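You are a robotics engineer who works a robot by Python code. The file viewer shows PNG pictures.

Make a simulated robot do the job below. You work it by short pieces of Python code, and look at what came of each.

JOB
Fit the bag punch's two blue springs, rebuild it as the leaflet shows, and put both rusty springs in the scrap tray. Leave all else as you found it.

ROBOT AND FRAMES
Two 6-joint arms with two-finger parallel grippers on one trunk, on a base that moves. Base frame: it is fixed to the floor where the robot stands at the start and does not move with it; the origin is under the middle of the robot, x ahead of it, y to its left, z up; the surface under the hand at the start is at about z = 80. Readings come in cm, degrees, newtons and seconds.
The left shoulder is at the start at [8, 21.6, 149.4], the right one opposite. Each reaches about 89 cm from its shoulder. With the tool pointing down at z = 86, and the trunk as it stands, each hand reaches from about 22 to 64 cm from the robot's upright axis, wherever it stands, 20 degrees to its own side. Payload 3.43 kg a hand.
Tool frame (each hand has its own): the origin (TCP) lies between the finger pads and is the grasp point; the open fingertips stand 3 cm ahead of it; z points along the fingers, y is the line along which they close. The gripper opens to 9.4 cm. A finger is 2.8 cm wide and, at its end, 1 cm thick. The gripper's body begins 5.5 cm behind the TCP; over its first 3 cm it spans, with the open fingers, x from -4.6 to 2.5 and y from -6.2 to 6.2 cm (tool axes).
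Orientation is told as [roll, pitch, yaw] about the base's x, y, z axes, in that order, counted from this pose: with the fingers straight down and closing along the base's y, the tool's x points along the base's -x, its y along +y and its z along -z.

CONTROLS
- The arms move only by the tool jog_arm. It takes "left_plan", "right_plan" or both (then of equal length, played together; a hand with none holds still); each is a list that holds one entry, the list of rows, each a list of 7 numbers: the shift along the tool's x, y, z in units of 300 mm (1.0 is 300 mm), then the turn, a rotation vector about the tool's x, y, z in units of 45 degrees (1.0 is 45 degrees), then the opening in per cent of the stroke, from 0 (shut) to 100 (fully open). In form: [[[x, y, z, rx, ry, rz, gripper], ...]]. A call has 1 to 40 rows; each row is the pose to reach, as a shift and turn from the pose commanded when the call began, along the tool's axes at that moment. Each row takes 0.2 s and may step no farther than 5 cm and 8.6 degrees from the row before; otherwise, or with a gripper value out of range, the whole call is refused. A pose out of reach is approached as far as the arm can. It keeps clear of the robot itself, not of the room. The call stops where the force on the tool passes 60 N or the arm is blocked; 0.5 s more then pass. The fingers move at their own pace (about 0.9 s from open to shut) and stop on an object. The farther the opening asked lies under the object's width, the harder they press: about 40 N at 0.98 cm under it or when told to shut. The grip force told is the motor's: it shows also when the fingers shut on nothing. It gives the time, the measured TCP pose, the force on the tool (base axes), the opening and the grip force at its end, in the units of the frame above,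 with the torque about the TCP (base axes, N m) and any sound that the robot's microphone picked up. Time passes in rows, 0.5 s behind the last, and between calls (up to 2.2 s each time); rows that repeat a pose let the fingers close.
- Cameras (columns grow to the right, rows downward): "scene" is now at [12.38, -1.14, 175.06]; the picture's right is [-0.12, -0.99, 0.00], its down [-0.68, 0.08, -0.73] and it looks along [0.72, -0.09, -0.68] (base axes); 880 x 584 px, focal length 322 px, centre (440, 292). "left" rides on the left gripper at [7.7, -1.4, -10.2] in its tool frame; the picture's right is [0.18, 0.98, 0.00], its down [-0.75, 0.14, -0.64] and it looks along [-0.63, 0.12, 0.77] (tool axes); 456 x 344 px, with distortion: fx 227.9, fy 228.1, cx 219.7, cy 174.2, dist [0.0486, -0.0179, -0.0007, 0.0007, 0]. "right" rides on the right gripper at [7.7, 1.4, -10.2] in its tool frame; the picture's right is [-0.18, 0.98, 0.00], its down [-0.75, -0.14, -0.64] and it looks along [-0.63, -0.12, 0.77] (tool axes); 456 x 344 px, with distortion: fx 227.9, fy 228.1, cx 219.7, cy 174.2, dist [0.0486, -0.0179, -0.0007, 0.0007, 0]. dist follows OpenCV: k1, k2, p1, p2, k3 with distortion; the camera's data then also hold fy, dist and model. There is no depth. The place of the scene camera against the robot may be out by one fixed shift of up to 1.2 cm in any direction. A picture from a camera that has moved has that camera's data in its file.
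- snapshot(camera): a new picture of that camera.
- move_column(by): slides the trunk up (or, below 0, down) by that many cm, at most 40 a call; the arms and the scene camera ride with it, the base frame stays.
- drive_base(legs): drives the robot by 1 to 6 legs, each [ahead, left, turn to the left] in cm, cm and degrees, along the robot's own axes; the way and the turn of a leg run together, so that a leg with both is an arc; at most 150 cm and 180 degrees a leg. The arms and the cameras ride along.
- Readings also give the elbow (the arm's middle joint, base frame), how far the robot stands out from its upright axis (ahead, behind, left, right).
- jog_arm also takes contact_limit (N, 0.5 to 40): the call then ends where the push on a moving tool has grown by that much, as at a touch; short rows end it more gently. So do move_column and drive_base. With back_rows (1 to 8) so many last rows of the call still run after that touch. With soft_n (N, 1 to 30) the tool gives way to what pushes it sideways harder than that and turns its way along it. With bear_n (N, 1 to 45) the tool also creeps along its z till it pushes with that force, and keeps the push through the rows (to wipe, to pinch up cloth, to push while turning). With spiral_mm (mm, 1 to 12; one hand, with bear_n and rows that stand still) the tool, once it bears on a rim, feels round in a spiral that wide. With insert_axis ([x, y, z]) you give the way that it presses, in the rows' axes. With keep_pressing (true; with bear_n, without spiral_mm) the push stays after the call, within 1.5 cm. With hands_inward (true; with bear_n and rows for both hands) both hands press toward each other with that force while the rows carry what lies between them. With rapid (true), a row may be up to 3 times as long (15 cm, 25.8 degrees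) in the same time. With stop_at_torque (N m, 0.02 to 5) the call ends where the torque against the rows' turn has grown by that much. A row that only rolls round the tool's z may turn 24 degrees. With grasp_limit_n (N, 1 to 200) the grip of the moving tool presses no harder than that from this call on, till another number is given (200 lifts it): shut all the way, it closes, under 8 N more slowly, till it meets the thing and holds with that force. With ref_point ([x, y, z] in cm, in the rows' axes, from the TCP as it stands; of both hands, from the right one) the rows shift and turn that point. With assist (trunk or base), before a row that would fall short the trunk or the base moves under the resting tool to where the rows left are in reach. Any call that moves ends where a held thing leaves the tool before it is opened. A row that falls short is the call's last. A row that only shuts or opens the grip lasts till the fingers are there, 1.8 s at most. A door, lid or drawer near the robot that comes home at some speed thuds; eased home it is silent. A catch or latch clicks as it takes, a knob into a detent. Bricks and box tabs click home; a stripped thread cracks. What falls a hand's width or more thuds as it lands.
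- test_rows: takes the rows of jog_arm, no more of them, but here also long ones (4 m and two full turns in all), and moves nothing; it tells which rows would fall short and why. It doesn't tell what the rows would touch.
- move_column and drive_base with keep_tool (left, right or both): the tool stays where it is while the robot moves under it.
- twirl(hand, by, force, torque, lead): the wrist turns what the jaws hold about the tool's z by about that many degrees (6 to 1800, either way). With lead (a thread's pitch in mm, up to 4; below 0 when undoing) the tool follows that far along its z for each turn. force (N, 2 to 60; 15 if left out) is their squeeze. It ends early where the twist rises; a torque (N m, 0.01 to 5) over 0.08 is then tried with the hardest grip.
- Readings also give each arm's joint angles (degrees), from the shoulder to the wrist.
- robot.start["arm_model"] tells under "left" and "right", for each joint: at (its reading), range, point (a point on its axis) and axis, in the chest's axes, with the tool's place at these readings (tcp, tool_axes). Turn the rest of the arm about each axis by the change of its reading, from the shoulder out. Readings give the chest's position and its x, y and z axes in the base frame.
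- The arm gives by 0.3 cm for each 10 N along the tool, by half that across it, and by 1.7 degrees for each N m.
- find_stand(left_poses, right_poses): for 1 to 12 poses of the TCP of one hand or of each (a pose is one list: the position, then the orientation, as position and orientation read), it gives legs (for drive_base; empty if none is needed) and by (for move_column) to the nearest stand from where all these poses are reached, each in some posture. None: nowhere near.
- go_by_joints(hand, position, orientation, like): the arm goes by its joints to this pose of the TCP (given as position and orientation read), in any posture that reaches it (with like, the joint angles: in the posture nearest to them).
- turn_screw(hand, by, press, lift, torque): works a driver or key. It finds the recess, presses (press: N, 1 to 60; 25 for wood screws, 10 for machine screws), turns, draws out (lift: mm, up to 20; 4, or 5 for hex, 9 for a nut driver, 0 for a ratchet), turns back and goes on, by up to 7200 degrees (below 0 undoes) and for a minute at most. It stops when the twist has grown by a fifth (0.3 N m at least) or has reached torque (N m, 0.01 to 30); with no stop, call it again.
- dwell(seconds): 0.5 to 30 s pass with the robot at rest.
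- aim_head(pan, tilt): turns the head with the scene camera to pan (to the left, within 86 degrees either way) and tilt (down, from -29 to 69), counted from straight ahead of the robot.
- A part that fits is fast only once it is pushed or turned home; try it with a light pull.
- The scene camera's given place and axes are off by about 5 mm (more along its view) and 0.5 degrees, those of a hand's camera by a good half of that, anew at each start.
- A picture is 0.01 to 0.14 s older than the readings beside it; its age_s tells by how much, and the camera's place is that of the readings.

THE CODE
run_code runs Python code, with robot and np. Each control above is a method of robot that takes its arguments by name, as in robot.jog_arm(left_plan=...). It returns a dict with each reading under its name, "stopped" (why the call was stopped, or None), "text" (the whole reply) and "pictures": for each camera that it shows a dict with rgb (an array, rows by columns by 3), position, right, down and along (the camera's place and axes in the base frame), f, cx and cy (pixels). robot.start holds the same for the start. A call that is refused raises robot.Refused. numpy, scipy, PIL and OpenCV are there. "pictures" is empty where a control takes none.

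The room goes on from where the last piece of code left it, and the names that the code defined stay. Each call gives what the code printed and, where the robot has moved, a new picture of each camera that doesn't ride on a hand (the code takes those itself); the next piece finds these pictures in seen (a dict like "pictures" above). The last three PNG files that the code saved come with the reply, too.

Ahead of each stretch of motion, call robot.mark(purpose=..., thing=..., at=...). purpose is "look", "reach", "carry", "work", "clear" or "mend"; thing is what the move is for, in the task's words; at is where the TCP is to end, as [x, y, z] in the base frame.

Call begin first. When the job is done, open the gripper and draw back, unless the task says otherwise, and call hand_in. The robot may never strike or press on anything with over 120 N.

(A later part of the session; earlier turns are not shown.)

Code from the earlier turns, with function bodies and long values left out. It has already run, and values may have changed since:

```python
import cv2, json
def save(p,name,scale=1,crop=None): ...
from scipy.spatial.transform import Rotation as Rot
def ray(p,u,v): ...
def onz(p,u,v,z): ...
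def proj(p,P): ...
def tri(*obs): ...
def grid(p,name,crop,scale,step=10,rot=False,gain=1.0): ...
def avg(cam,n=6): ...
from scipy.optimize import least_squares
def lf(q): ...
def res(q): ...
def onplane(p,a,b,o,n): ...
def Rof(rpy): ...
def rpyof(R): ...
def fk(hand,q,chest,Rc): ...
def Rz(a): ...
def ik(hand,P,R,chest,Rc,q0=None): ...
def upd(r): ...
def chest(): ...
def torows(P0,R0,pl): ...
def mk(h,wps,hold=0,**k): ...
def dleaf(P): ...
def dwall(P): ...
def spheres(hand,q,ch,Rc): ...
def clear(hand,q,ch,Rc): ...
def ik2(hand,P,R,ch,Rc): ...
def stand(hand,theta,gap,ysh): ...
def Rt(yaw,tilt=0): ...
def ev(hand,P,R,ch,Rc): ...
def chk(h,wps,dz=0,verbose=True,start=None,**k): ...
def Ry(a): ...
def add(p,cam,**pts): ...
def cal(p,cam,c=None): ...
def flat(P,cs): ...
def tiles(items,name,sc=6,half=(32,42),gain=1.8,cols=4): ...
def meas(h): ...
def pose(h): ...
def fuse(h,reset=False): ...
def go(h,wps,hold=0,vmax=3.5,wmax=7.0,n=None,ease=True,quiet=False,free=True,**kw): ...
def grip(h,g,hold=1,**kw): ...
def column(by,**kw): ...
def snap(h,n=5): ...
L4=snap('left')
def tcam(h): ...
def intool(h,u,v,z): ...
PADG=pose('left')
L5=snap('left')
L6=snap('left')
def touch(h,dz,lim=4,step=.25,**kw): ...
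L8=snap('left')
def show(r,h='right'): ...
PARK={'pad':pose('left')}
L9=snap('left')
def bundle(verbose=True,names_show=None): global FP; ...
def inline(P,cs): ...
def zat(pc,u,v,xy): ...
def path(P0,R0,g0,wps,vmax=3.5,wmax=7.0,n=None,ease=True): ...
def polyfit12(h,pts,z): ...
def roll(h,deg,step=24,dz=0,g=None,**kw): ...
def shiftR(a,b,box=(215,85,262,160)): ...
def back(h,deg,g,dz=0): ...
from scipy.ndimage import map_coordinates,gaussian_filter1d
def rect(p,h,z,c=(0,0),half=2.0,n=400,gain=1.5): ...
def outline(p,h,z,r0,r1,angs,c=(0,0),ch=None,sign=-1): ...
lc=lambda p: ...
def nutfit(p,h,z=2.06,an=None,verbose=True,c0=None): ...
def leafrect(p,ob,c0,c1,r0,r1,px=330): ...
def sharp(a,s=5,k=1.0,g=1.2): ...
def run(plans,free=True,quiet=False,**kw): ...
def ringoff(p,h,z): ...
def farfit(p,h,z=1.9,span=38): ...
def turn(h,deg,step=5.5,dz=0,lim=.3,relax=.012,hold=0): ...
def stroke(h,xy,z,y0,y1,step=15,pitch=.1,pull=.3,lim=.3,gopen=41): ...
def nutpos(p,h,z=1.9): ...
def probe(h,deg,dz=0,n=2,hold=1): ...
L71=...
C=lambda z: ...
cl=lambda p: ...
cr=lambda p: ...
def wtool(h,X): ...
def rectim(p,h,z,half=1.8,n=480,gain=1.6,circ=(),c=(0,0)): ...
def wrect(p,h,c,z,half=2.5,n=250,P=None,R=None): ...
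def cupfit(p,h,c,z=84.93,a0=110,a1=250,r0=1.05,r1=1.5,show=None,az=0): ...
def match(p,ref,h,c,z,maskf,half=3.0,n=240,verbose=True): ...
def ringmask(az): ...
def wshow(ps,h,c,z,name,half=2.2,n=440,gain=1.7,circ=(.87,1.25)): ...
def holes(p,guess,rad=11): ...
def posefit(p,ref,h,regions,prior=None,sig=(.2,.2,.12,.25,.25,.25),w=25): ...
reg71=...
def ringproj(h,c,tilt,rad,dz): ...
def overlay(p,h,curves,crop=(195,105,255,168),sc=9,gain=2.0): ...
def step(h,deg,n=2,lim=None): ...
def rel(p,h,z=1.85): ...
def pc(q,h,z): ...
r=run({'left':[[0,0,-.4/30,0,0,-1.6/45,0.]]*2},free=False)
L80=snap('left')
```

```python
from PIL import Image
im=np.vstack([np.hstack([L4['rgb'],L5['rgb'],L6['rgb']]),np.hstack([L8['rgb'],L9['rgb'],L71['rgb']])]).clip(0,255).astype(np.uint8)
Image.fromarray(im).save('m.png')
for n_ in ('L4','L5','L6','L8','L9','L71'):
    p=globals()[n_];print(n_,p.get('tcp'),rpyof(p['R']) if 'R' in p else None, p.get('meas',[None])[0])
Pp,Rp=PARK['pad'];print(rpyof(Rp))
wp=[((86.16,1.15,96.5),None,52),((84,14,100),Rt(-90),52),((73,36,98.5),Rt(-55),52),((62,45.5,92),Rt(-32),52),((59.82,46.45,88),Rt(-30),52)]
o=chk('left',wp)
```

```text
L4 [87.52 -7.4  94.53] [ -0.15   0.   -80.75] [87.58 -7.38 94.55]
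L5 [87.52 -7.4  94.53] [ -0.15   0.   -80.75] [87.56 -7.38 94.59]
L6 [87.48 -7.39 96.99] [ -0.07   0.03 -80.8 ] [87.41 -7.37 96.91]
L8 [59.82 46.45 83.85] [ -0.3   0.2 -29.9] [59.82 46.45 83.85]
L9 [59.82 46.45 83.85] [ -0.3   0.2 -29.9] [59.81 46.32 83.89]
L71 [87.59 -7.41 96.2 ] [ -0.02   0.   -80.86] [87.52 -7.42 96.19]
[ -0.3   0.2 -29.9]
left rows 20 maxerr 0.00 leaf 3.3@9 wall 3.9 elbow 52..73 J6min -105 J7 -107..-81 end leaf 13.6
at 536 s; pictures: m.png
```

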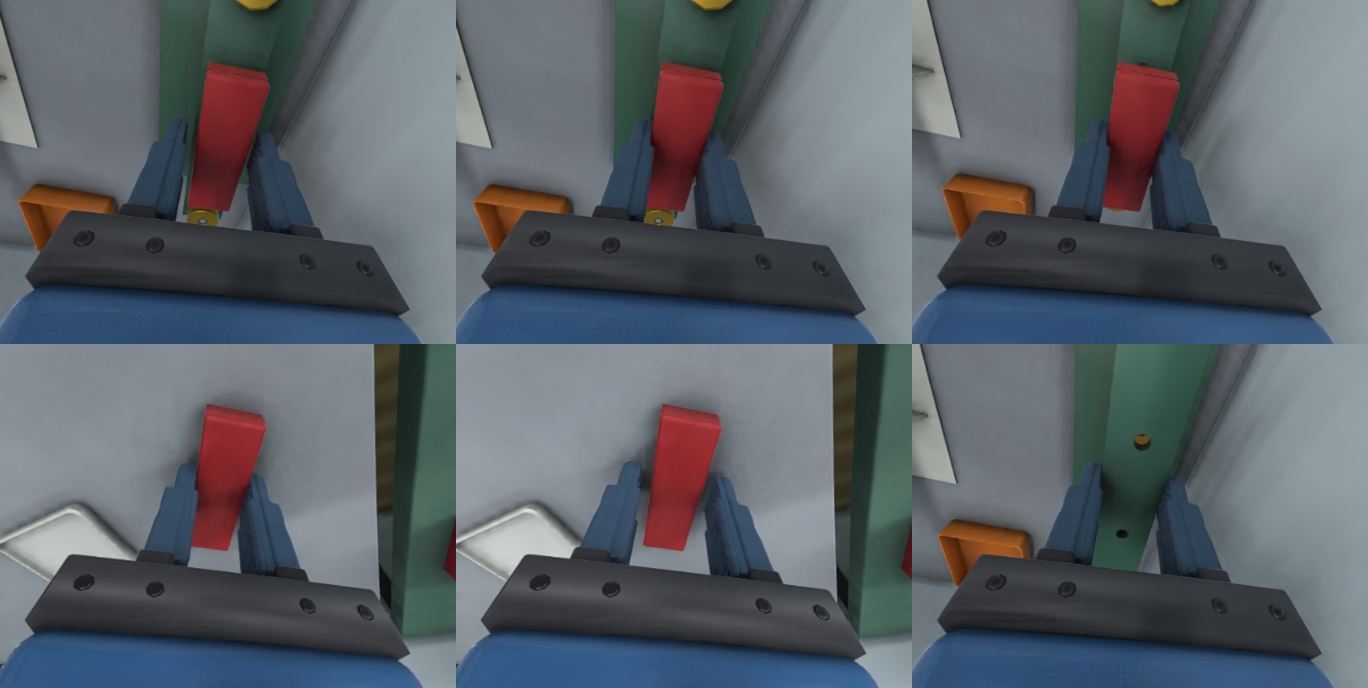

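```python
robot.mark(purpose="clear", thing="left nut", at=[86.16,1.15,96.5])
r=run({'left':[[0,0,.3/30,0,0,0,0.],[0,0,.3/30,0,0,0,52.]]},free=False)
robot.mark(purpose="reach", thing="red pad", at=[59.82,46.45,83.7])
wp=[((86.16,1.15,96.5),None,52),((84,14,100),Rt(-90),52),((73,36,98.5),Rt(-55),52),((62,45.5,92),Rt(-32),52),((59.82,46.45,87.5),Rt(-29.9),52),((59.82,46.45,83.75),Rt(-29.9),52,1.5)]
o=chk('left',wp)
if o[:,1].min()>2.3 and o[:,0].max()<.05 and not r['stopped']:
    r=go('left',wp)
    L81=snap('left')
    im=np.hstack([L4['rgb'],L81['rgb'],L9['rgb']]).clip(0,255).astype(np.uint8);Image.fromarray(im).save('m.png')
```

```text
l t 537.7 ok | pos [86.16, 1.21, 92.75] ori [-0.1, -0.1, -112.3] F [0.0, 0.5, -0.2] T [0.01, -0.05, 0.01] w 4.89 ff 0.0 elbow 47.8 J7 -107.8
    dev [-0.01  0.06  0.28] 0.5 cmd [86.17  1.15 92.47]
left rows 23 maxerr 0.00 leaf 3.4@9 wall 3.9 elbow 51..73 J6min -105 J7 -108..-81 end leaf 13.3
l t 542.7 ok | pos [59.36, 46.16, 84.05] ori [0.0, 0.1, -29.3] F [-0.3, 0.0, 0.4] T [0.04, 0.04, -0.01] w 4.89 ff 0.0 elbow 53.9 J7 -81.7
    dev [-0.46 -0.29  0.3 ] 0.6 cmd [59.59 46.3  83.9 ]
at 543 s; pictures: scene, m.png
```

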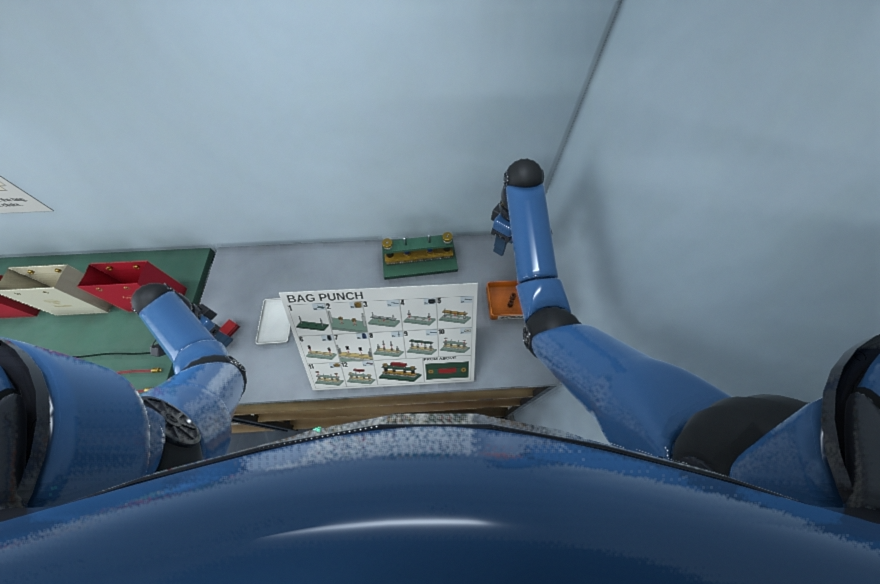

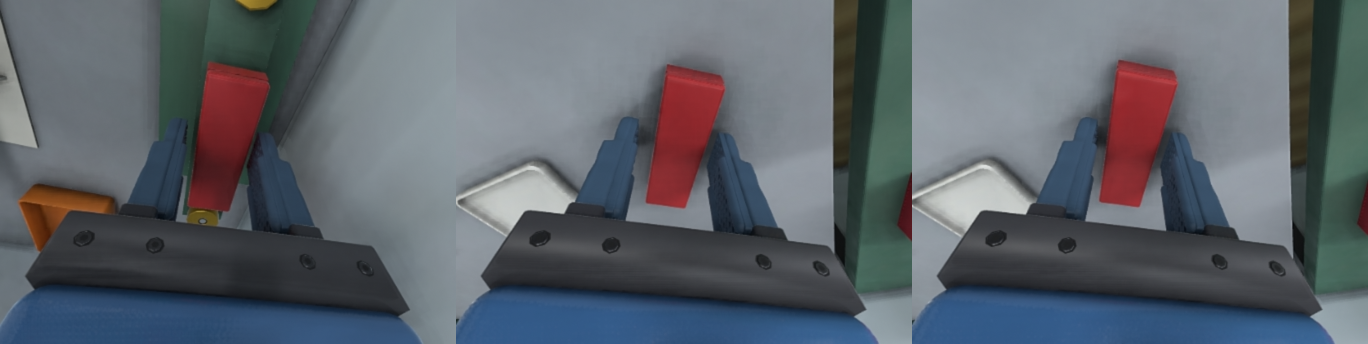

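```python
def crop(p,c=(170,45,290,225),s=4):
    return np.array(Image.fromarray(p['rgb'].clip(0,255).astype(np.uint8)).crop(c).resize(((c[2]-c[0])*s,(c[3]-c[1])*s),Image.BICUBIC))
Image.fromarray(np.hstack([crop(L4),crop(L81),crop(L9)])).save('m.png')
```

```text
at 543 s; pictures: m.png
```

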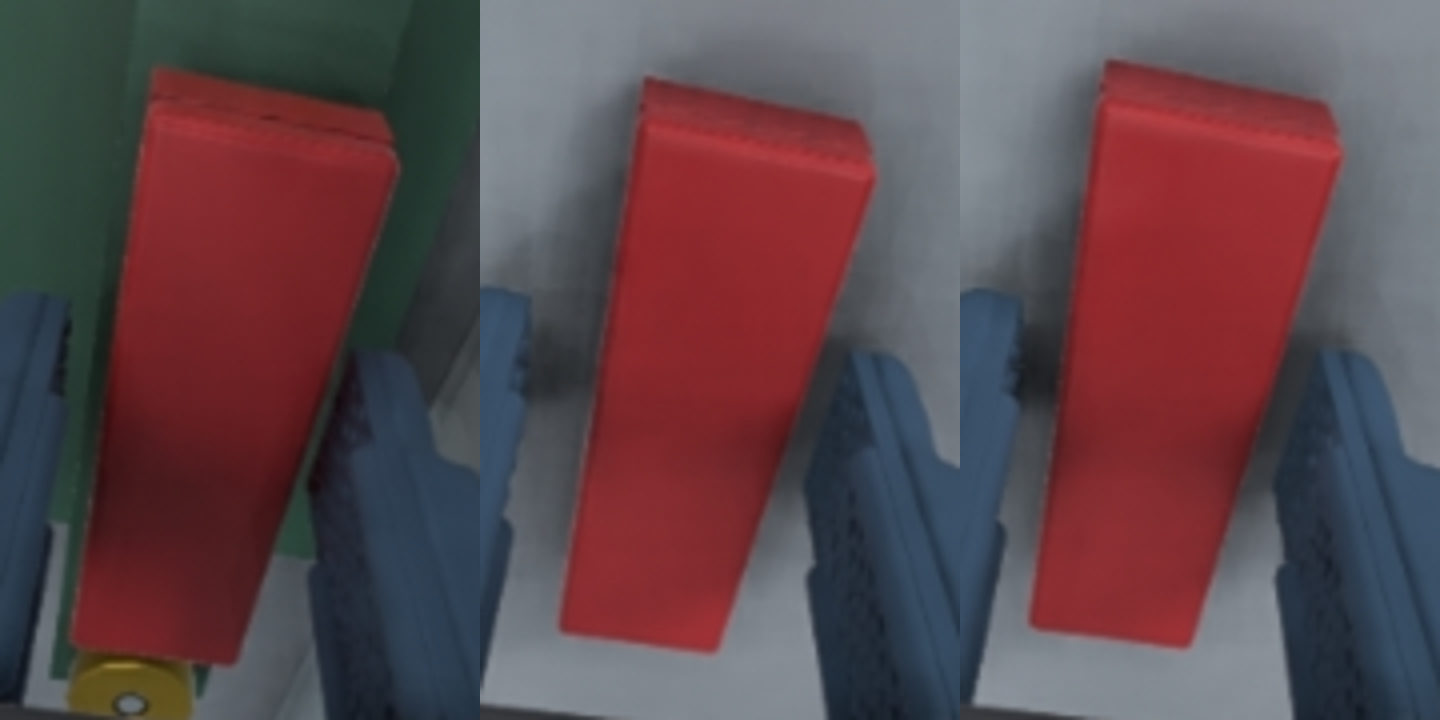

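```python
from scipy.spatial import ConvexHull
camL=tcam('left')
def padpts(p):
    a=p['rgb'].astype(float);lin=a
    f=(a[...,0]-(a[...,1]+a[...,2])/2)
    red=(f>35)&(a[...,0]>1.6*a[...,1])&(a[...,0]>1.5*a[...,2])&(a[...,1]<1.35*a[...,2]+6)
    n,lab,st,ce=cv2.connectedComponentsWithStats(red.astype(np.uint8));k=lab[130,228];m=(lab==k).astype(np.uint8)
    m=cv2.morphologyEx(m,cv2.MORPH_CLOSE,np.ones((3,3),np.uint8))
    c=max(cv2.findContours(m,cv2.RETR_EXTERNAL,cv2.CHAIN_APPROX_NONE)[0],key=len)[:,0].astype(float)
    ms=cv2.GaussianBlur(m.astype(float),(0,0),2);gy,gx=np.gradient(ms);out=[]
    for u,v in c:
        nn=-np.array([gx[int(v),int(u)],gy[int(v),int(u)]]);nn/=np.linalg.norm(nn)+1e-9
        t=np.linspace(-3,4,29);uu=u+t*nn[0];vv=v+t*nn[1];pr=map_coordinates(f,[vv,uu],order=1)
        oc=np.array([map_coordinates(a[...,i],[vv[-2:],uu[-2:]],order=1).mean() for i in range(3)])
        if oc[2]>1.3*oc[0] and oc[2]>1.08*oc[1]: continue  # finger
        if oc[0]>1.2*oc[2]: continue
        h=(pr[:4].mean()+pr[-4:].mean())/2;i=np.nonzero((pr[:-1]>=h)&(pr[1:]<h))[0]
        if len(i)==0: continue
        i=i[0];tt=t[i]+(t[1]-t[0])*(pr[i]-h)/(pr[i]-pr[i+1]);out.append((u+tt*nn[0],v+tt*nn[1]))
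    return np.array(out)
def nrm(uv):
    D=np.array([ray(camL,u,v)[1] for u,v in uv]);return np.stack([D@camL['right'],D@camL['down']],1)/(D@camL['along'])[:,None]
def boxres(x,dim,N):
    L_,W_,H_=dim;C=np.array([[sx*L_/2,sy*W_/2,z] for sx in(-1,1) for sy in(-1,1) for z in(0,H_)])
    C=C@Rot.from_rotvec(x[3:6],degrees=True).as_matrix().T+x[:3]-camL['position']
    q=np.stack([C@camL['right'],C@camL['down']],1)/(C@camL['along'])[:,None];eq=ConvexHull(q).equations
    return (N@eq[:,:2].T+eq[:,2]).max(1)*228
N4=nrm(padpts(L4))
f=least_squares(lambda y:boxres(np.r_[y[0],y[1],1.58,0,0,y[2]],y[3:],N4),[0,0,0,10.5,3.2,2],loss='soft_l1',f_scale=.4);print(f.x.round(3),np.abs(f.fun).mean(),len(N4));PD=f.x[3:].copy()
def padfit(p,st=.15):
    N=nrm(padpts(p));f=least_squares(lambda x:np.r_[boxres(x,PD,N),x[3:5]/st*.5],[0,0,1.7,0,0,0],loss='soft_l1',f_scale=.4)
    return f.x,np.abs(f.fun).mean(),len(N)
for n_ in ('L4','L5','L6','L8','L9','L81'):
    x,e_,k_=padfit(globals()[n_]);print(n_,x.round(2),round(e_,2),k_)
```

```text
[-0.1   0.07  0.19  9.54  3.11  1.77] 0.2128812453708122 344
L4 [-0.1   0.07  1.58 -0.06  0.23  0.17] 0.21 344
L5 [-0.11 -0.04  1.53 -0.02  0.35 -0.  ] 0.43 239
L6 [-0.1  -0.04  1.52  0.08  0.14  0.05] 0.47 250
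L8 [-0.13 -0.01  1.97 -0.04  0.98 -0.1 ] 0.13 234
L9 [-0.14 -0.02  2.01 -0.07  0.5  -0.13] 0.14 366
L81 [-0.37  0.23  2.16 -0.05  0.16  0.52] 0.14 357
at 543 s; pictures: none, as the robot has not moved
```

```python
robot.mark(purpose="reach", thing="red pad", at=[59.85,46.45,83.45])
d=[-.26/30,.25/30,.52/30,0,0,.5/45]
r=run({'left':[[*(np.array(d)*.6).tolist(),52.],[*d,52.],[*d,0.],[*d,0.]]},free=False)
L82=snap('left');print(padfit(L82))
Image.fromarray(np.hstack([crop(L5),crop(L82)])).save('m.png')
```

```text
l t 544.2 ok | pos [59.77, 46.2, 83.42] ori [0.0, 0.0, -29.9] F [0.2, 0.3, 1.6] T [0.01, 0.01, 0.01] w 3.11 ff 39.6 elbow 51.5 J7 -82.1
    dev [-0.17 -0.19  0.04] 0.2 cmd [59.94 46.39 83.38]
(array([-0.15, -0.01,  1.63,  0.  ,  0.56, -0.13]), np.float64(0.12215547189399617), 225)
at 544 s; pictures: scene, m.png
```

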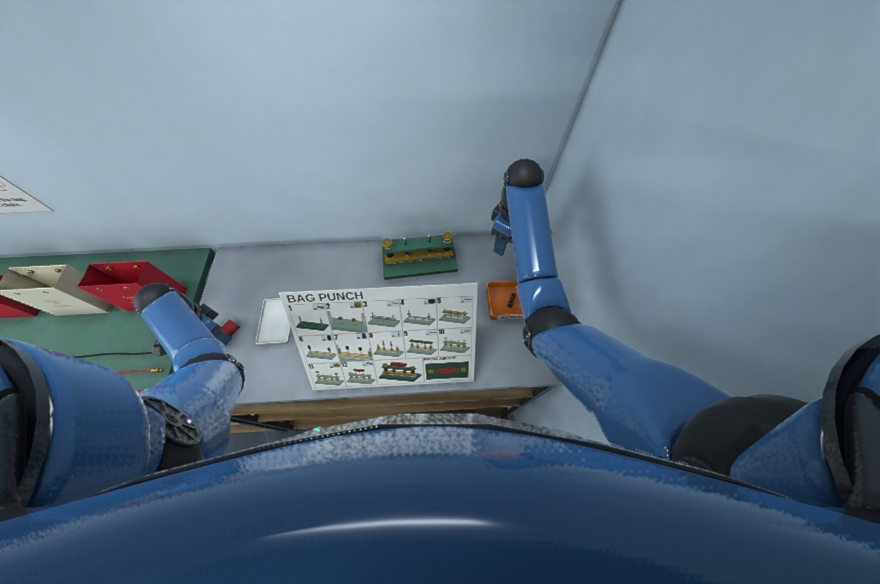

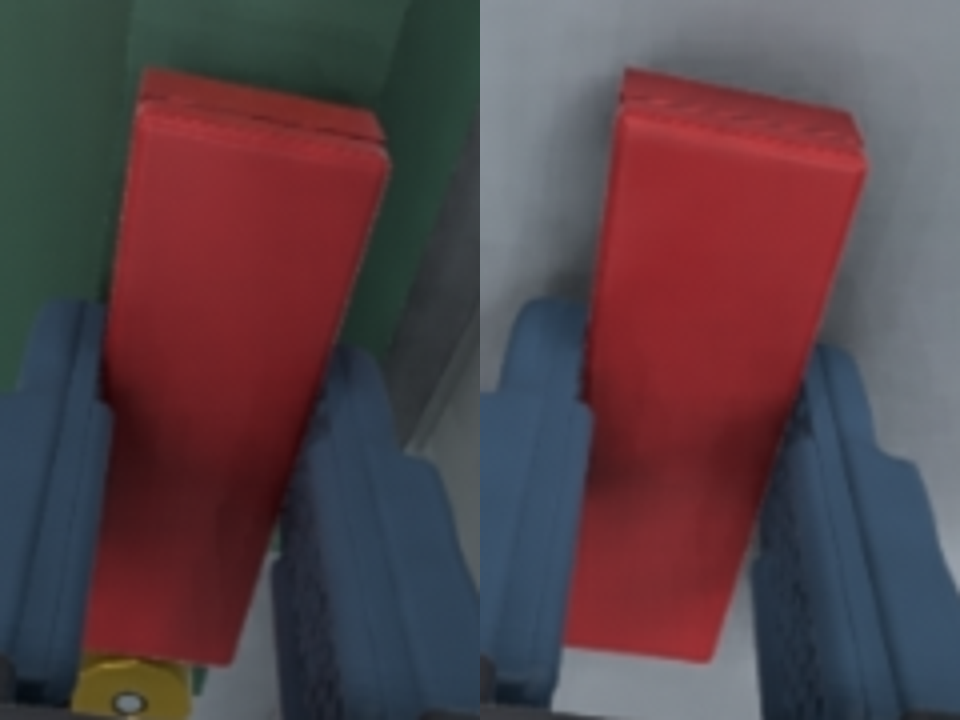

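```python
robot.mark(purpose="carry", thing="red pad", at=[87.52,-7.40,96.9])
P,R=pose('left');Rg=PADG[1]
wp=[((P[0],P[1],87.5),None,None,2.2),((62,45.5,92),Rt(-33),None),((73,36,98.5),Rt(-52),None),((84,14,100),Rt(-72),None),((87.3,-5,99.4),Rg,None),((87.52,-7.40,96.9),Rg,None,1.5)]
o=chk('left',wp)
if o[:,1].min()>2.3 and o[:,0].max()<.05:
    r=go('left',wp)
    L83=snap('left');print(padfit(L83))
    im=np.hstack([L6['rgb'],L83['rgb']]).clip(0,255).astype(np.uint8);Image.fromarray(im).resize((1824,688),Image.BICUBIC).save('m.png')
print(reg71)
```

```text
left rows 25 maxerr 0.00 leaf 3.4@11 wall 3.1 elbow 43..73 J6min -105 J7 -85..-68 end leaf 6.9
l t 549.5 ok | pos [87.39, -7.52, 97.03] ori [-0.3, -0.3, -80.3] F [0.9, -0.2, -0.8] T [0.0, 0.0, -0.01] w 3.11 ff 40.2 elbow 44.6 J7 -67.8
    dev [-0.13 -0.12  0.13] 0.6 cmd [87.45 -7.46 96.97]
(array([-0.13, -0.04,  1.62,  0.09,  0.33,  0.05]), np.float64(0.47253585821102473), 250)
[([(154, 4), (170, 4), (168, 134), (153, 134)], 81.7), ([(292, 4), (311, 4), (272, 112), (262, 110)], 81.7), ([(3, 8), (14, 8), (50, 140), (36, 140)], 80.3), ([(3, 127), (38, 132), (38, 144), (3, 138)], 80.3), ([(3, 64), (20, 64), (20, 78), (3, 78)], 80.5), ([(40, 172), (118, 184), (118, 192), (40, 180)], 80.3)]
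at 550 s; pictures: scene, m.png
```

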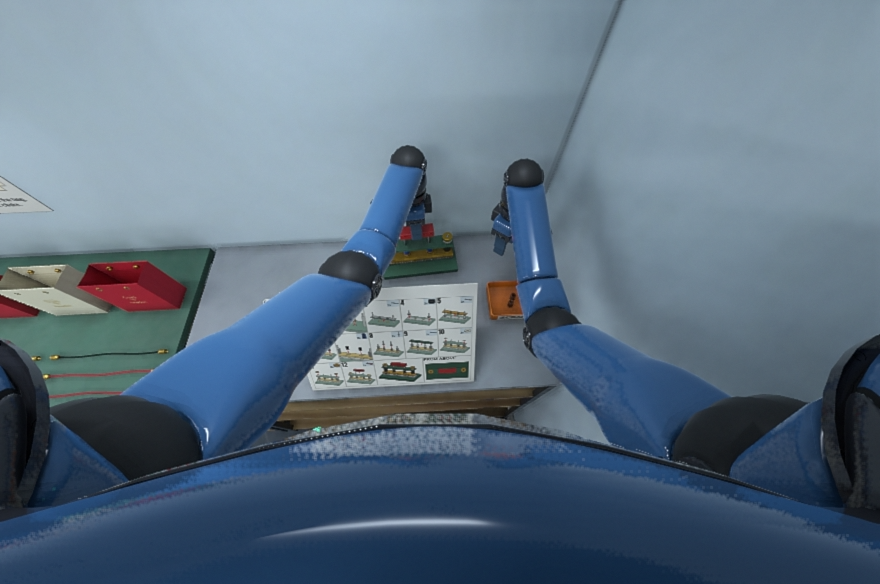

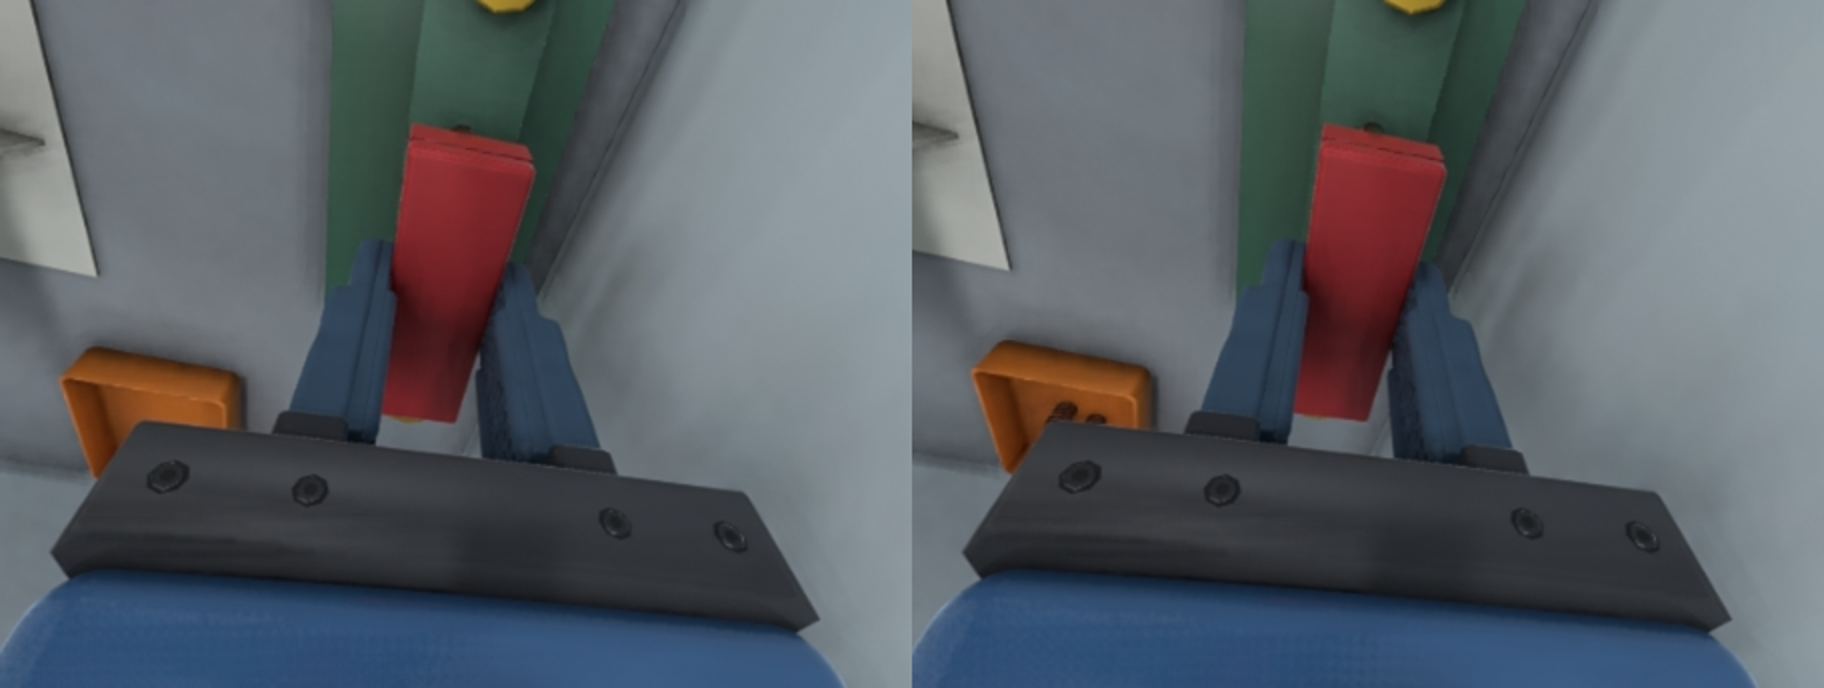

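```python
from PIL import ImageDraw
reg5=[([(153,4),(168,4),(166,134),(151,134)],81.7),([(295,4),(315,4),(275,112),(270,100)],81.7),([(0,28),(10,28),(43,148),(30,148)],80.3),([(2,134),(34,140),(34,152),(2,146)],80.3),([(32,179),(112,191),(112,199),(32,187)],80.3),([(203,4),(216,4),(210,58),(199,58)],89.),([(274,6),(287,6),(272,64),(262,62)],89.)]
reg6=[([(158,4),(174,4),(171,134),(156,134)],81.7),([(298,4),(316,4),(275,116),(270,104)],81.7),([(15,4),(27,4),(54,134),(42,134)],80.3),([(3,124),(44,130),(44,142),(3,136)],80.3),([(46,169),(118,181),(118,189),(46,177)],80.3),([(207,4),(218,4),(212,58),(201,58)],89.),([(272,6),(284,6),(267,64),(256,62)],89.)]
ims=[]
for p,rg in((L5,reg5),(L6,reg6)):
    im=Image.fromarray(p['rgb'].clip(0,255).astype(np.uint8)).resize((912,688),Image.BICUBIC);d=ImageDraw.Draw(im)
    for poly,z in rg: d.polygon([(2*u+1,2*v+1) for u,v in poly],outline=(255,255,0))
    ims.append(np.array(im))
Image.fromarray(np.hstack(ims)).save('m.png')
sg=(.15,.15,.12,.2,.2,.2)
for w_ in (12,25):
    x5=posefit(L83,L5,'left',reg5,sig=sg,w=w_);x6=posefit(L83,L6,'left',reg6,sig=sg,w=w_);x56=posefit(L6,L5,'left',reg5,sig=sg,w=w_)
```

```text
prior [-0.17 -0.14  2.44 -0.36  0.35  0.6 ] fit [-0.59 -0.41  2.23 -0.47 -0.38  0.63] sd [0.04 0.04 0.03 0.09 0.1  0.06]
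prior [-0.02 -0.15  0.12 -0.46  0.33  0.6 ] fit [-0.47  0.09  0.48 -0.19 -1.11  1.39] sd [0.03 0.03 0.03 0.08 0.08 0.06]
prior [-0.15  0.01  2.32  0.1   0.02 -0.  ] fit [-0.13 -0.07  2.44  0.01 -0.08 -0.13] sd [0.01 0.02 0.02 0.06 0.05 0.03]
prior [-0.17 -0.14  2.44 -0.36  0.35  0.6 ] fit [-0.7  -0.43  2.29 -0.51 -0.71  0.64] sd [0.02 0.02 0.02 0.05 0.06 0.03]
prior [-0.02 -0.15  0.12 -0.46  0.33  0.6 ] fit [-0.61  0.07  0.62 -0.1  -1.54  1.49] sd [0.02 0.02 0.02 0.04 0.05 0.03]
prior [-0.15  0.01  2.32  0.1   0.02 -0.  ] fit [-0.14 -0.07  2.45  0.   -0.09 -0.14] sd [0.01 0.01 0.01 0.03 0.02 0.02]
at 550 s; pictures: m.png
```

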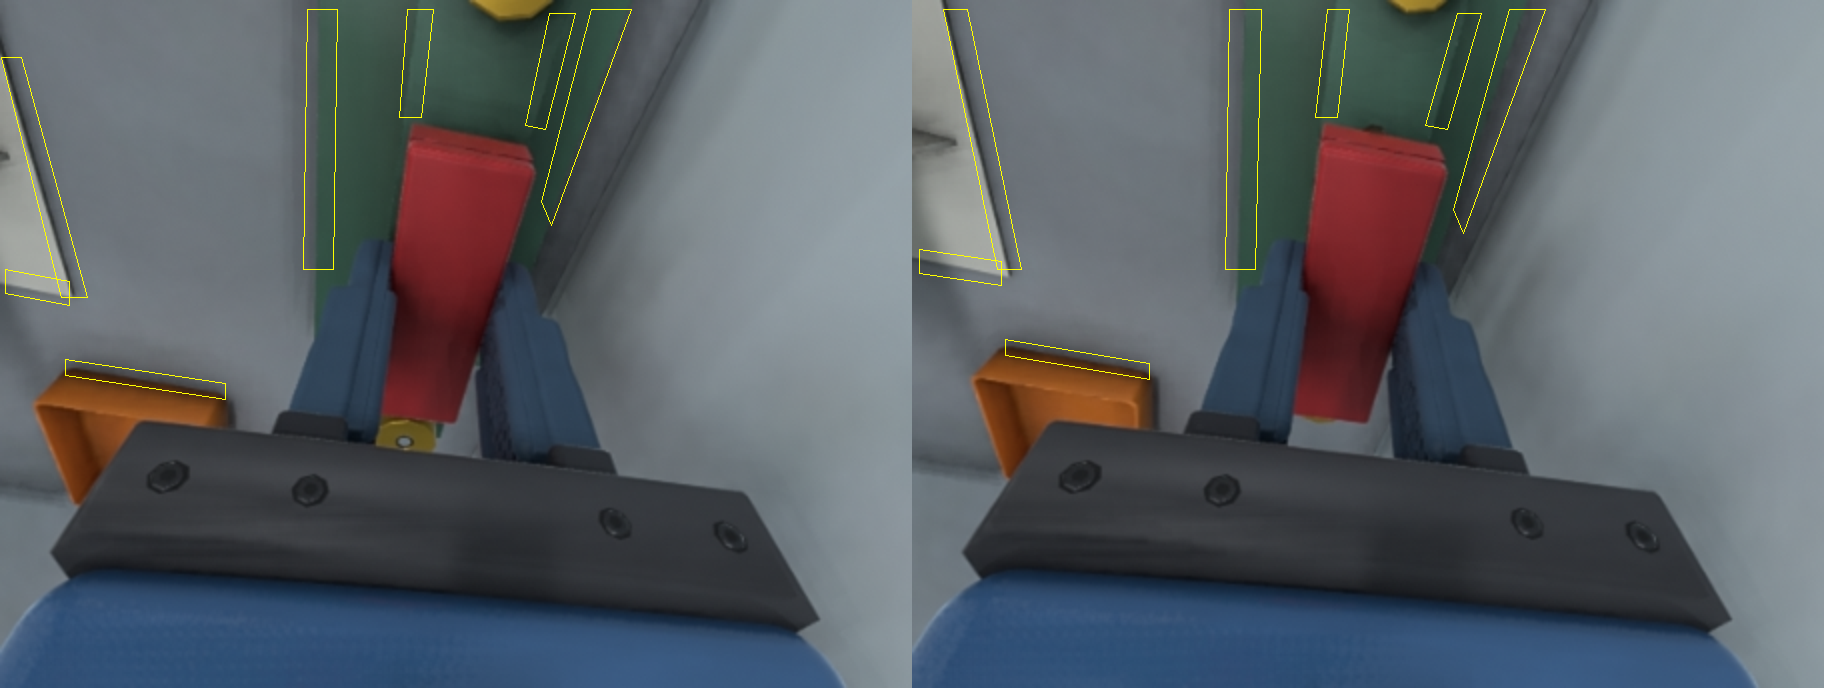

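```python
sg=(.15,.15,.12,.2,.2,.2)
for nm,idx in(('static',[2,3,4]),('base',[0,1]),('plate',[5,6]),('static+base',[0,1,2,3,4])):
    print(nm);posefit(L83,L6,'left',[reg6[i] for i in idx],sig=sg,w=12);posefit(L83,L5,'left',[reg5[i] for i in idx],sig=sg,w=12)
print('vs71');posefit(L83,L71,'left',reg71,sig=sg,w=12);posefit(L71,L6,'left',reg6[:5],sig=sg,w=12)
a=L6['rgb'].astype(float);b=L83['rgb'].astype(float)
ga=np.log(a+8);gb=np.log(b+8)
im=np.stack([ga.mean(2),gb.mean(2),gb.mean(2)],2);im=im-cv2.GaussianBlur(im,(0,0),6);im=(128+im*500).clip(0,255).astype(np.uint8)
Image.fromarray(im[:230,:360]).resize((1440,920),Image.BICUBIC).save('m.png')
Image.fromarray(np.hstack([crop(L6,(180,0,300,90),7),crop(L83,(180,0,300,90),7)])).save('m2.png')
```

```text
static
prior [-0.02 -0.15  0.12 -0.46  0.33  0.6 ] fit [ 0.01 -0.04  0.08 -0.38  0.23  0.55] sd [0.08 0.1  0.09 0.14 0.15 0.11]
prior [-0.17 -0.14  2.44 -0.36  0.35  0.6 ] fit [-0.14 -0.09  2.45 -0.4   0.24  0.52] sd [0.08 0.09 0.09 0.13 0.15 0.1 ]
base
prior [-0.02 -0.15  0.12 -0.46  0.33  0.6 ] fit [ 0.13 -0.    0.2  -0.34  0.26  0.34] sd [0.06 0.06 0.04 0.18 0.19 0.1 ]
prior [-0.17 -0.14  2.44 -0.36  0.35  0.6 ] fit [-0.07 -0.6   1.52 -0.78  0.33  0.53] sd [0.05 0.06 0.04 0.18 0.19 0.12]
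plate
prior [-0.02 -0.15  0.12 -0.46  0.33  0.6 ] fit [-0.56 -0.13  0.06 -0.47  0.47  0.68] sd [0.06 0.04 0.11 0.2  0.2  0.2 ]
prior [-0.17 -0.14  2.44 -0.36  0.35  0.6 ] fit [-0.53 -0.06  2.62 -0.27  0.43  0.56] sd [0.05 0.07 0.11 0.2  0.2  0.2 ]
static+base
prior [-0.02 -0.15  0.12 -0.46  0.33  0.6 ] fit [ 0.14  0.01  0.21 -0.28  0.33  0.42] sd [0.03 0.05 0.03 0.1  0.09 0.06]
prior [-0.17 -0.14  2.44 -0.36  0.35  0.6 ] fit [ 0.21 -0.12  1.74 -0.82  1.69  0.39] sd [0.03 0.05 0.03 0.09 0.09 0.05]
vs71
prior [-0.13 -0.1   0.84 -0.33  0.15  0.6 ] fit [-0.01 -0.09  0.82 -0.07  0.36  0.13] sd [0.03 0.04 0.03 0.09 0.1  0.07]
prior [ 0.11 -0.05 -0.72 -0.13  0.18  0.  ] fit [ 0.17 -0.09 -0.64 -0.08 -0.03 -0.02] sd [0.03 0.05 0.03 0.09 0.09 0.06]
at 550 s; pictures: m.png, m2.png
```

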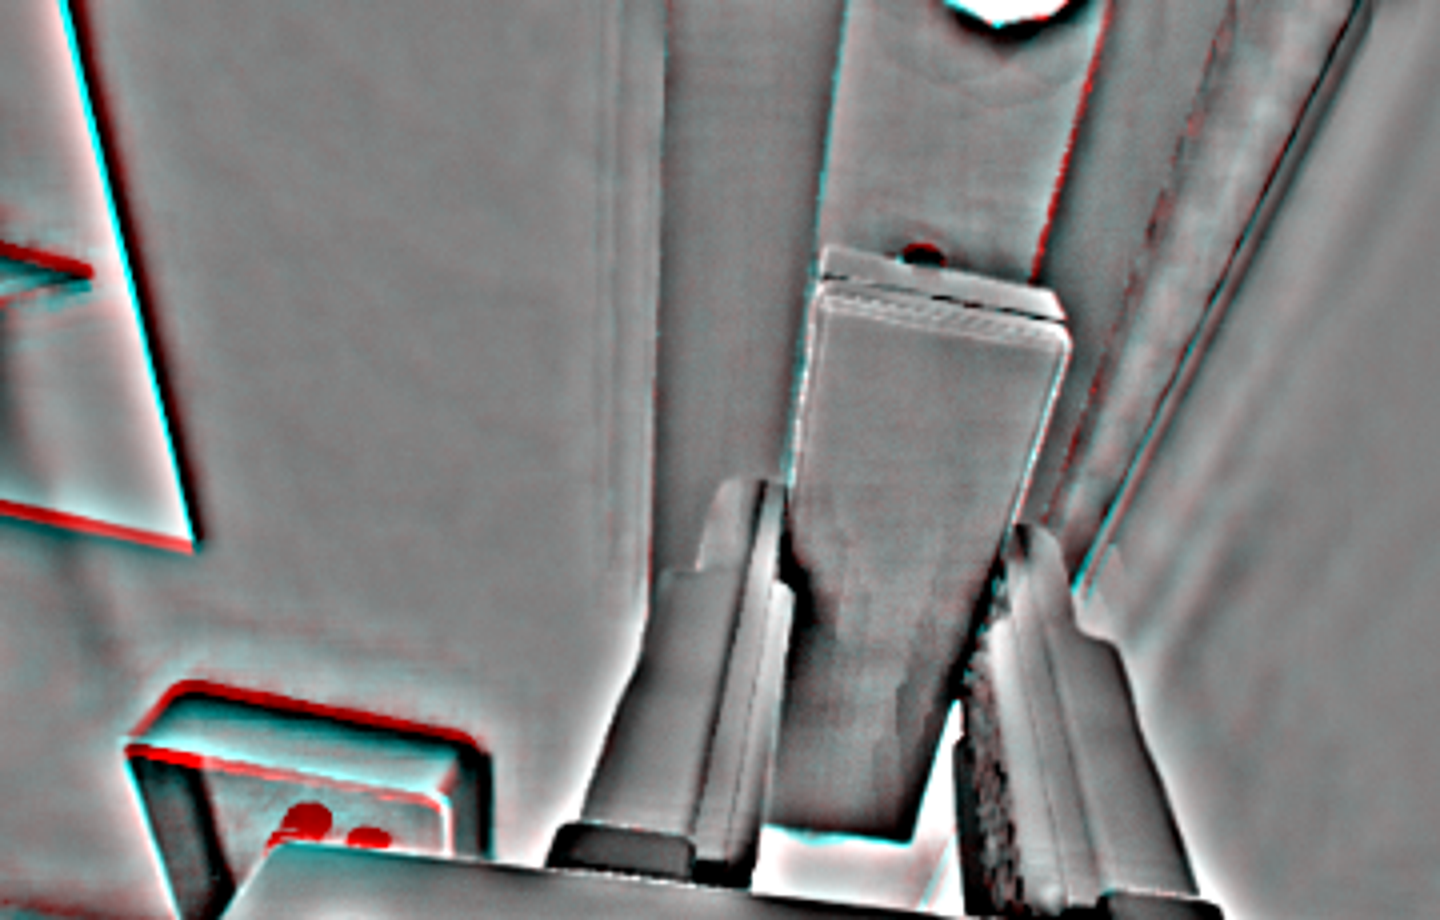

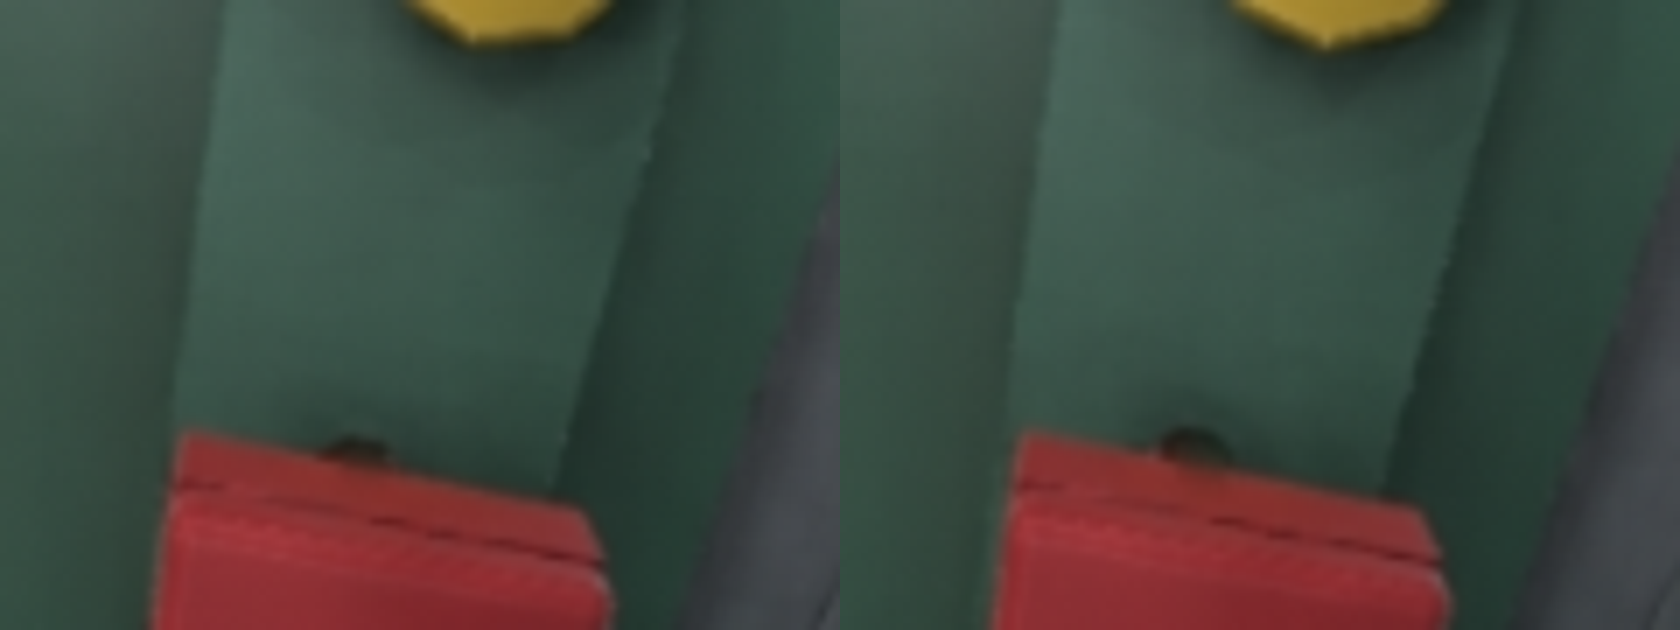

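```python
robot.mark(purpose="carry", thing="red pad", at=[87.52,-7.40,94.6])
P,R=pose('left');Rn=Rot.from_rotvec([.25,-.15,-.3],degrees=True).as_matrix()@R
print(P,rpyof(R),rpyof(Rn))
Pn=P+[.03,.08,0]
r=go('left',[((Pn[0],Pn[1],96.3),Rn,None),((Pn[0],Pn[1],94.55),Rn,None)],n=10,ease=False,contact_limit=4,free=False)
print(r['text'][-300:])
L84=snap('left');print(padfit(L84))
im=np.hstack([L5['rgb'],L84['rgb']]).clip(0,255).astype(np.uint8);Image.fromarray(im).resize((1824,688),Image.BICUBIC).save('m.png')
```

```text
[87.45 -7.46 96.97] [ -0.22  -0.15 -80.53] [ -0.04   0.07 -80.83]
l t 551.9 ok | pos [87.54, -7.45, 94.63] ori [0.1, 0.3, -80.8] F [1.1, 0.5, -0.3] T [0.03, -0.01, 0.0] w 3.11 ff 40.8 elbow 37.7 J7 -68.2
    dev [ 0.06 -0.07  0.08] 0.3 cmd [87.48 -7.38 94.55]
ol's z of: [100.0, -240.0]
trunk travel left (down, up): [-76.4, 7.6]
robot x, y, heading: [21.12, -16.04, 2.1]
stands out: [71.8, 37.8, 37.2, 37.1]
chest position: [21.18, -16.08, 143.26]
chest axes: [[0.9995, 0.0323, -0.0005], [-0.0323, 0.9995, 0.0], [0.0005, 0.0, 1.0]]
head pan, tilt: [0.1, 62.0]
(array([-0.13, -0.03,  1.63, -0.  ,  0.42, -0.05]), np.float64(0.45228639584153724), 243)
at 552 s; pictures: scene, m.png
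```

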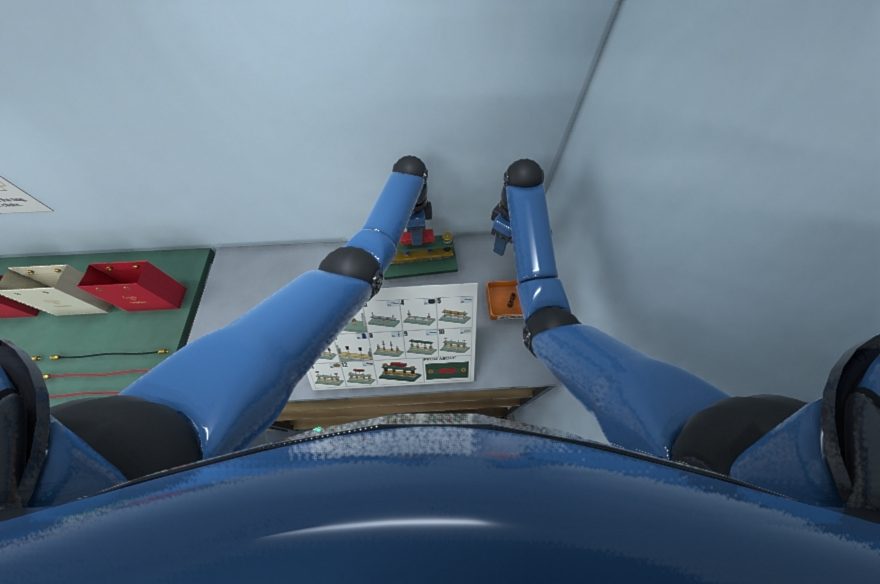

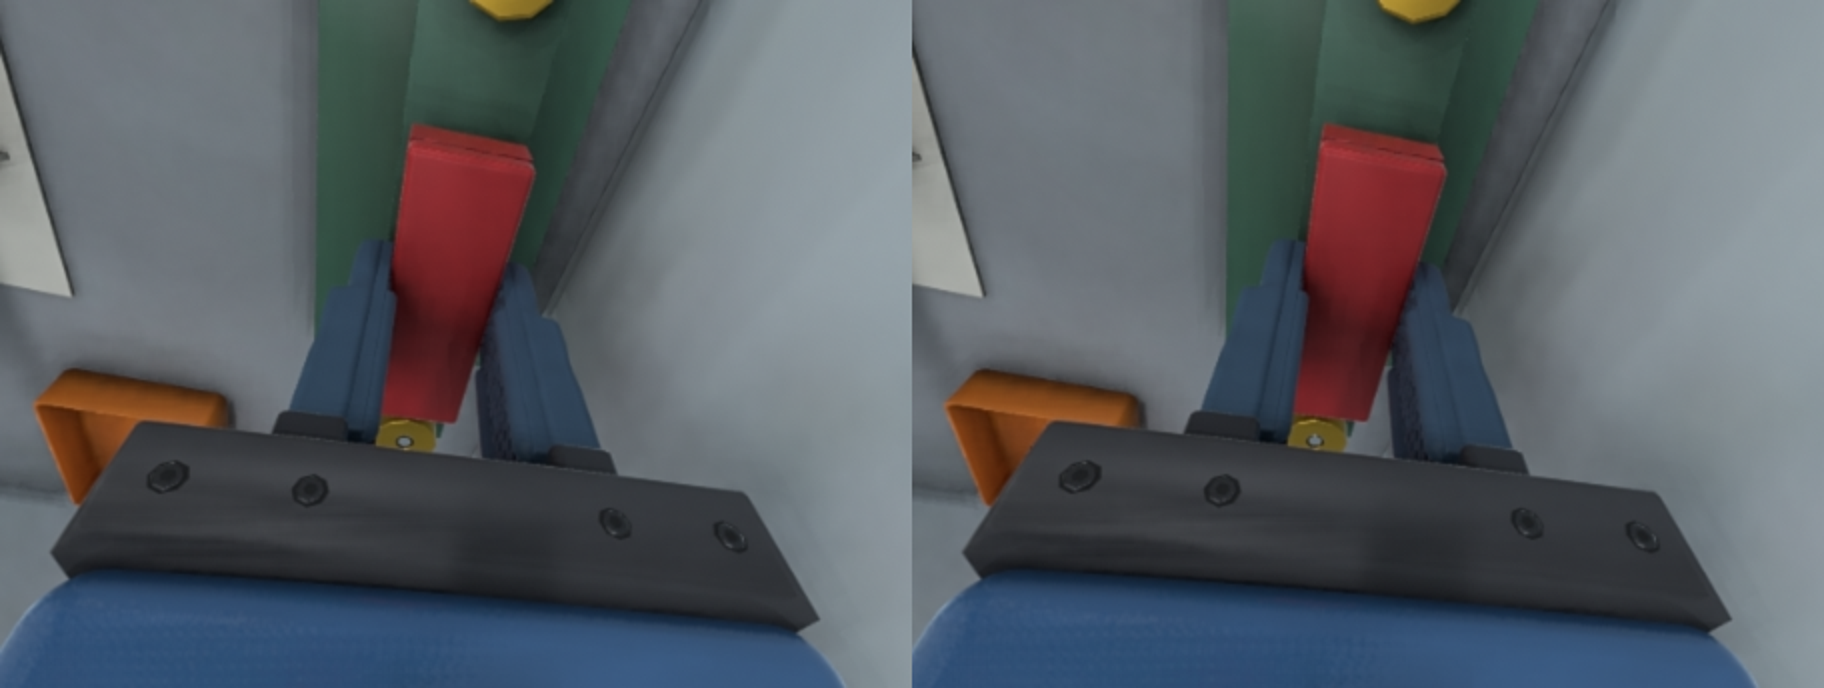

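```python
import os,glob
print([(os.path.basename(f)) for f in sorted(glob.glob('*.png'),key=os.path.getmtime)][:60])
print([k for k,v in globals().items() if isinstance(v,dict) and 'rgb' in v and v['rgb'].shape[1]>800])
S=avg('scene',8);grid(S,'m.png',(270,275,490,400),7,20)
```

```text
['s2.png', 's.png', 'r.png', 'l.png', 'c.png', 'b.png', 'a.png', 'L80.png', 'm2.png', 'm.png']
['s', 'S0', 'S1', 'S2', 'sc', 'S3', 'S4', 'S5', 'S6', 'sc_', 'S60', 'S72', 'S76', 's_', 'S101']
at 552 s; pictures: m.png
```

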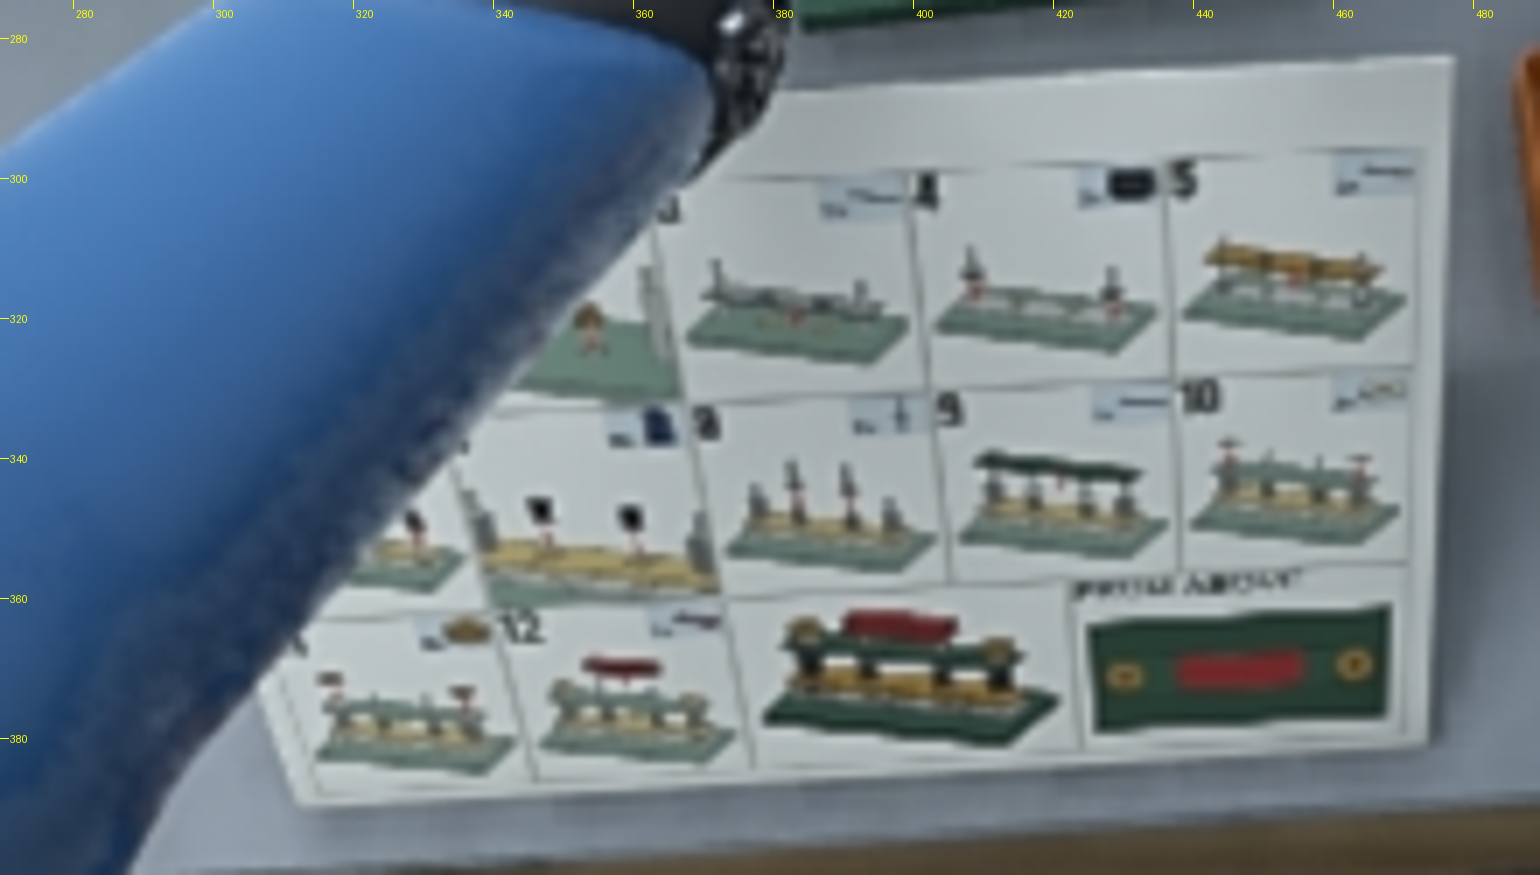

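```python
robot.mark(purpose="work", thing="red pad", at=[87.52,-7.40,94.2])
r=touch('left',-1.0,lim=18,step=.15,free=False)
print([ (k,v) for k,v in r.items() if 'sound' in k or 'hear' in k]); print([l for l in r['text'].split('\n') if 'sound' in l or 'click' in l])
L85=snap('left');print(padfit(L85))
```

```text
l t 553.6 ok | pos [87.71, -7.36, 94.51] ori [0.5, 0.0, -80.7] F [-2.4, 1.1, 15.9] T [-0.03, 0.04, 0.02] w 3.11 ff 39.8 elbow 35.8 J7 -68.1
    dev [0.23 0.02 0.96] 0.6 cmd [87.48 -7.38 93.55]
[]
[]
(array([-0.14, -0.03,  1.63, -0.02,  0.44, -0.06]), np.float64(0.4645238900808419), 242)
at 554 s; pictures: scene
```

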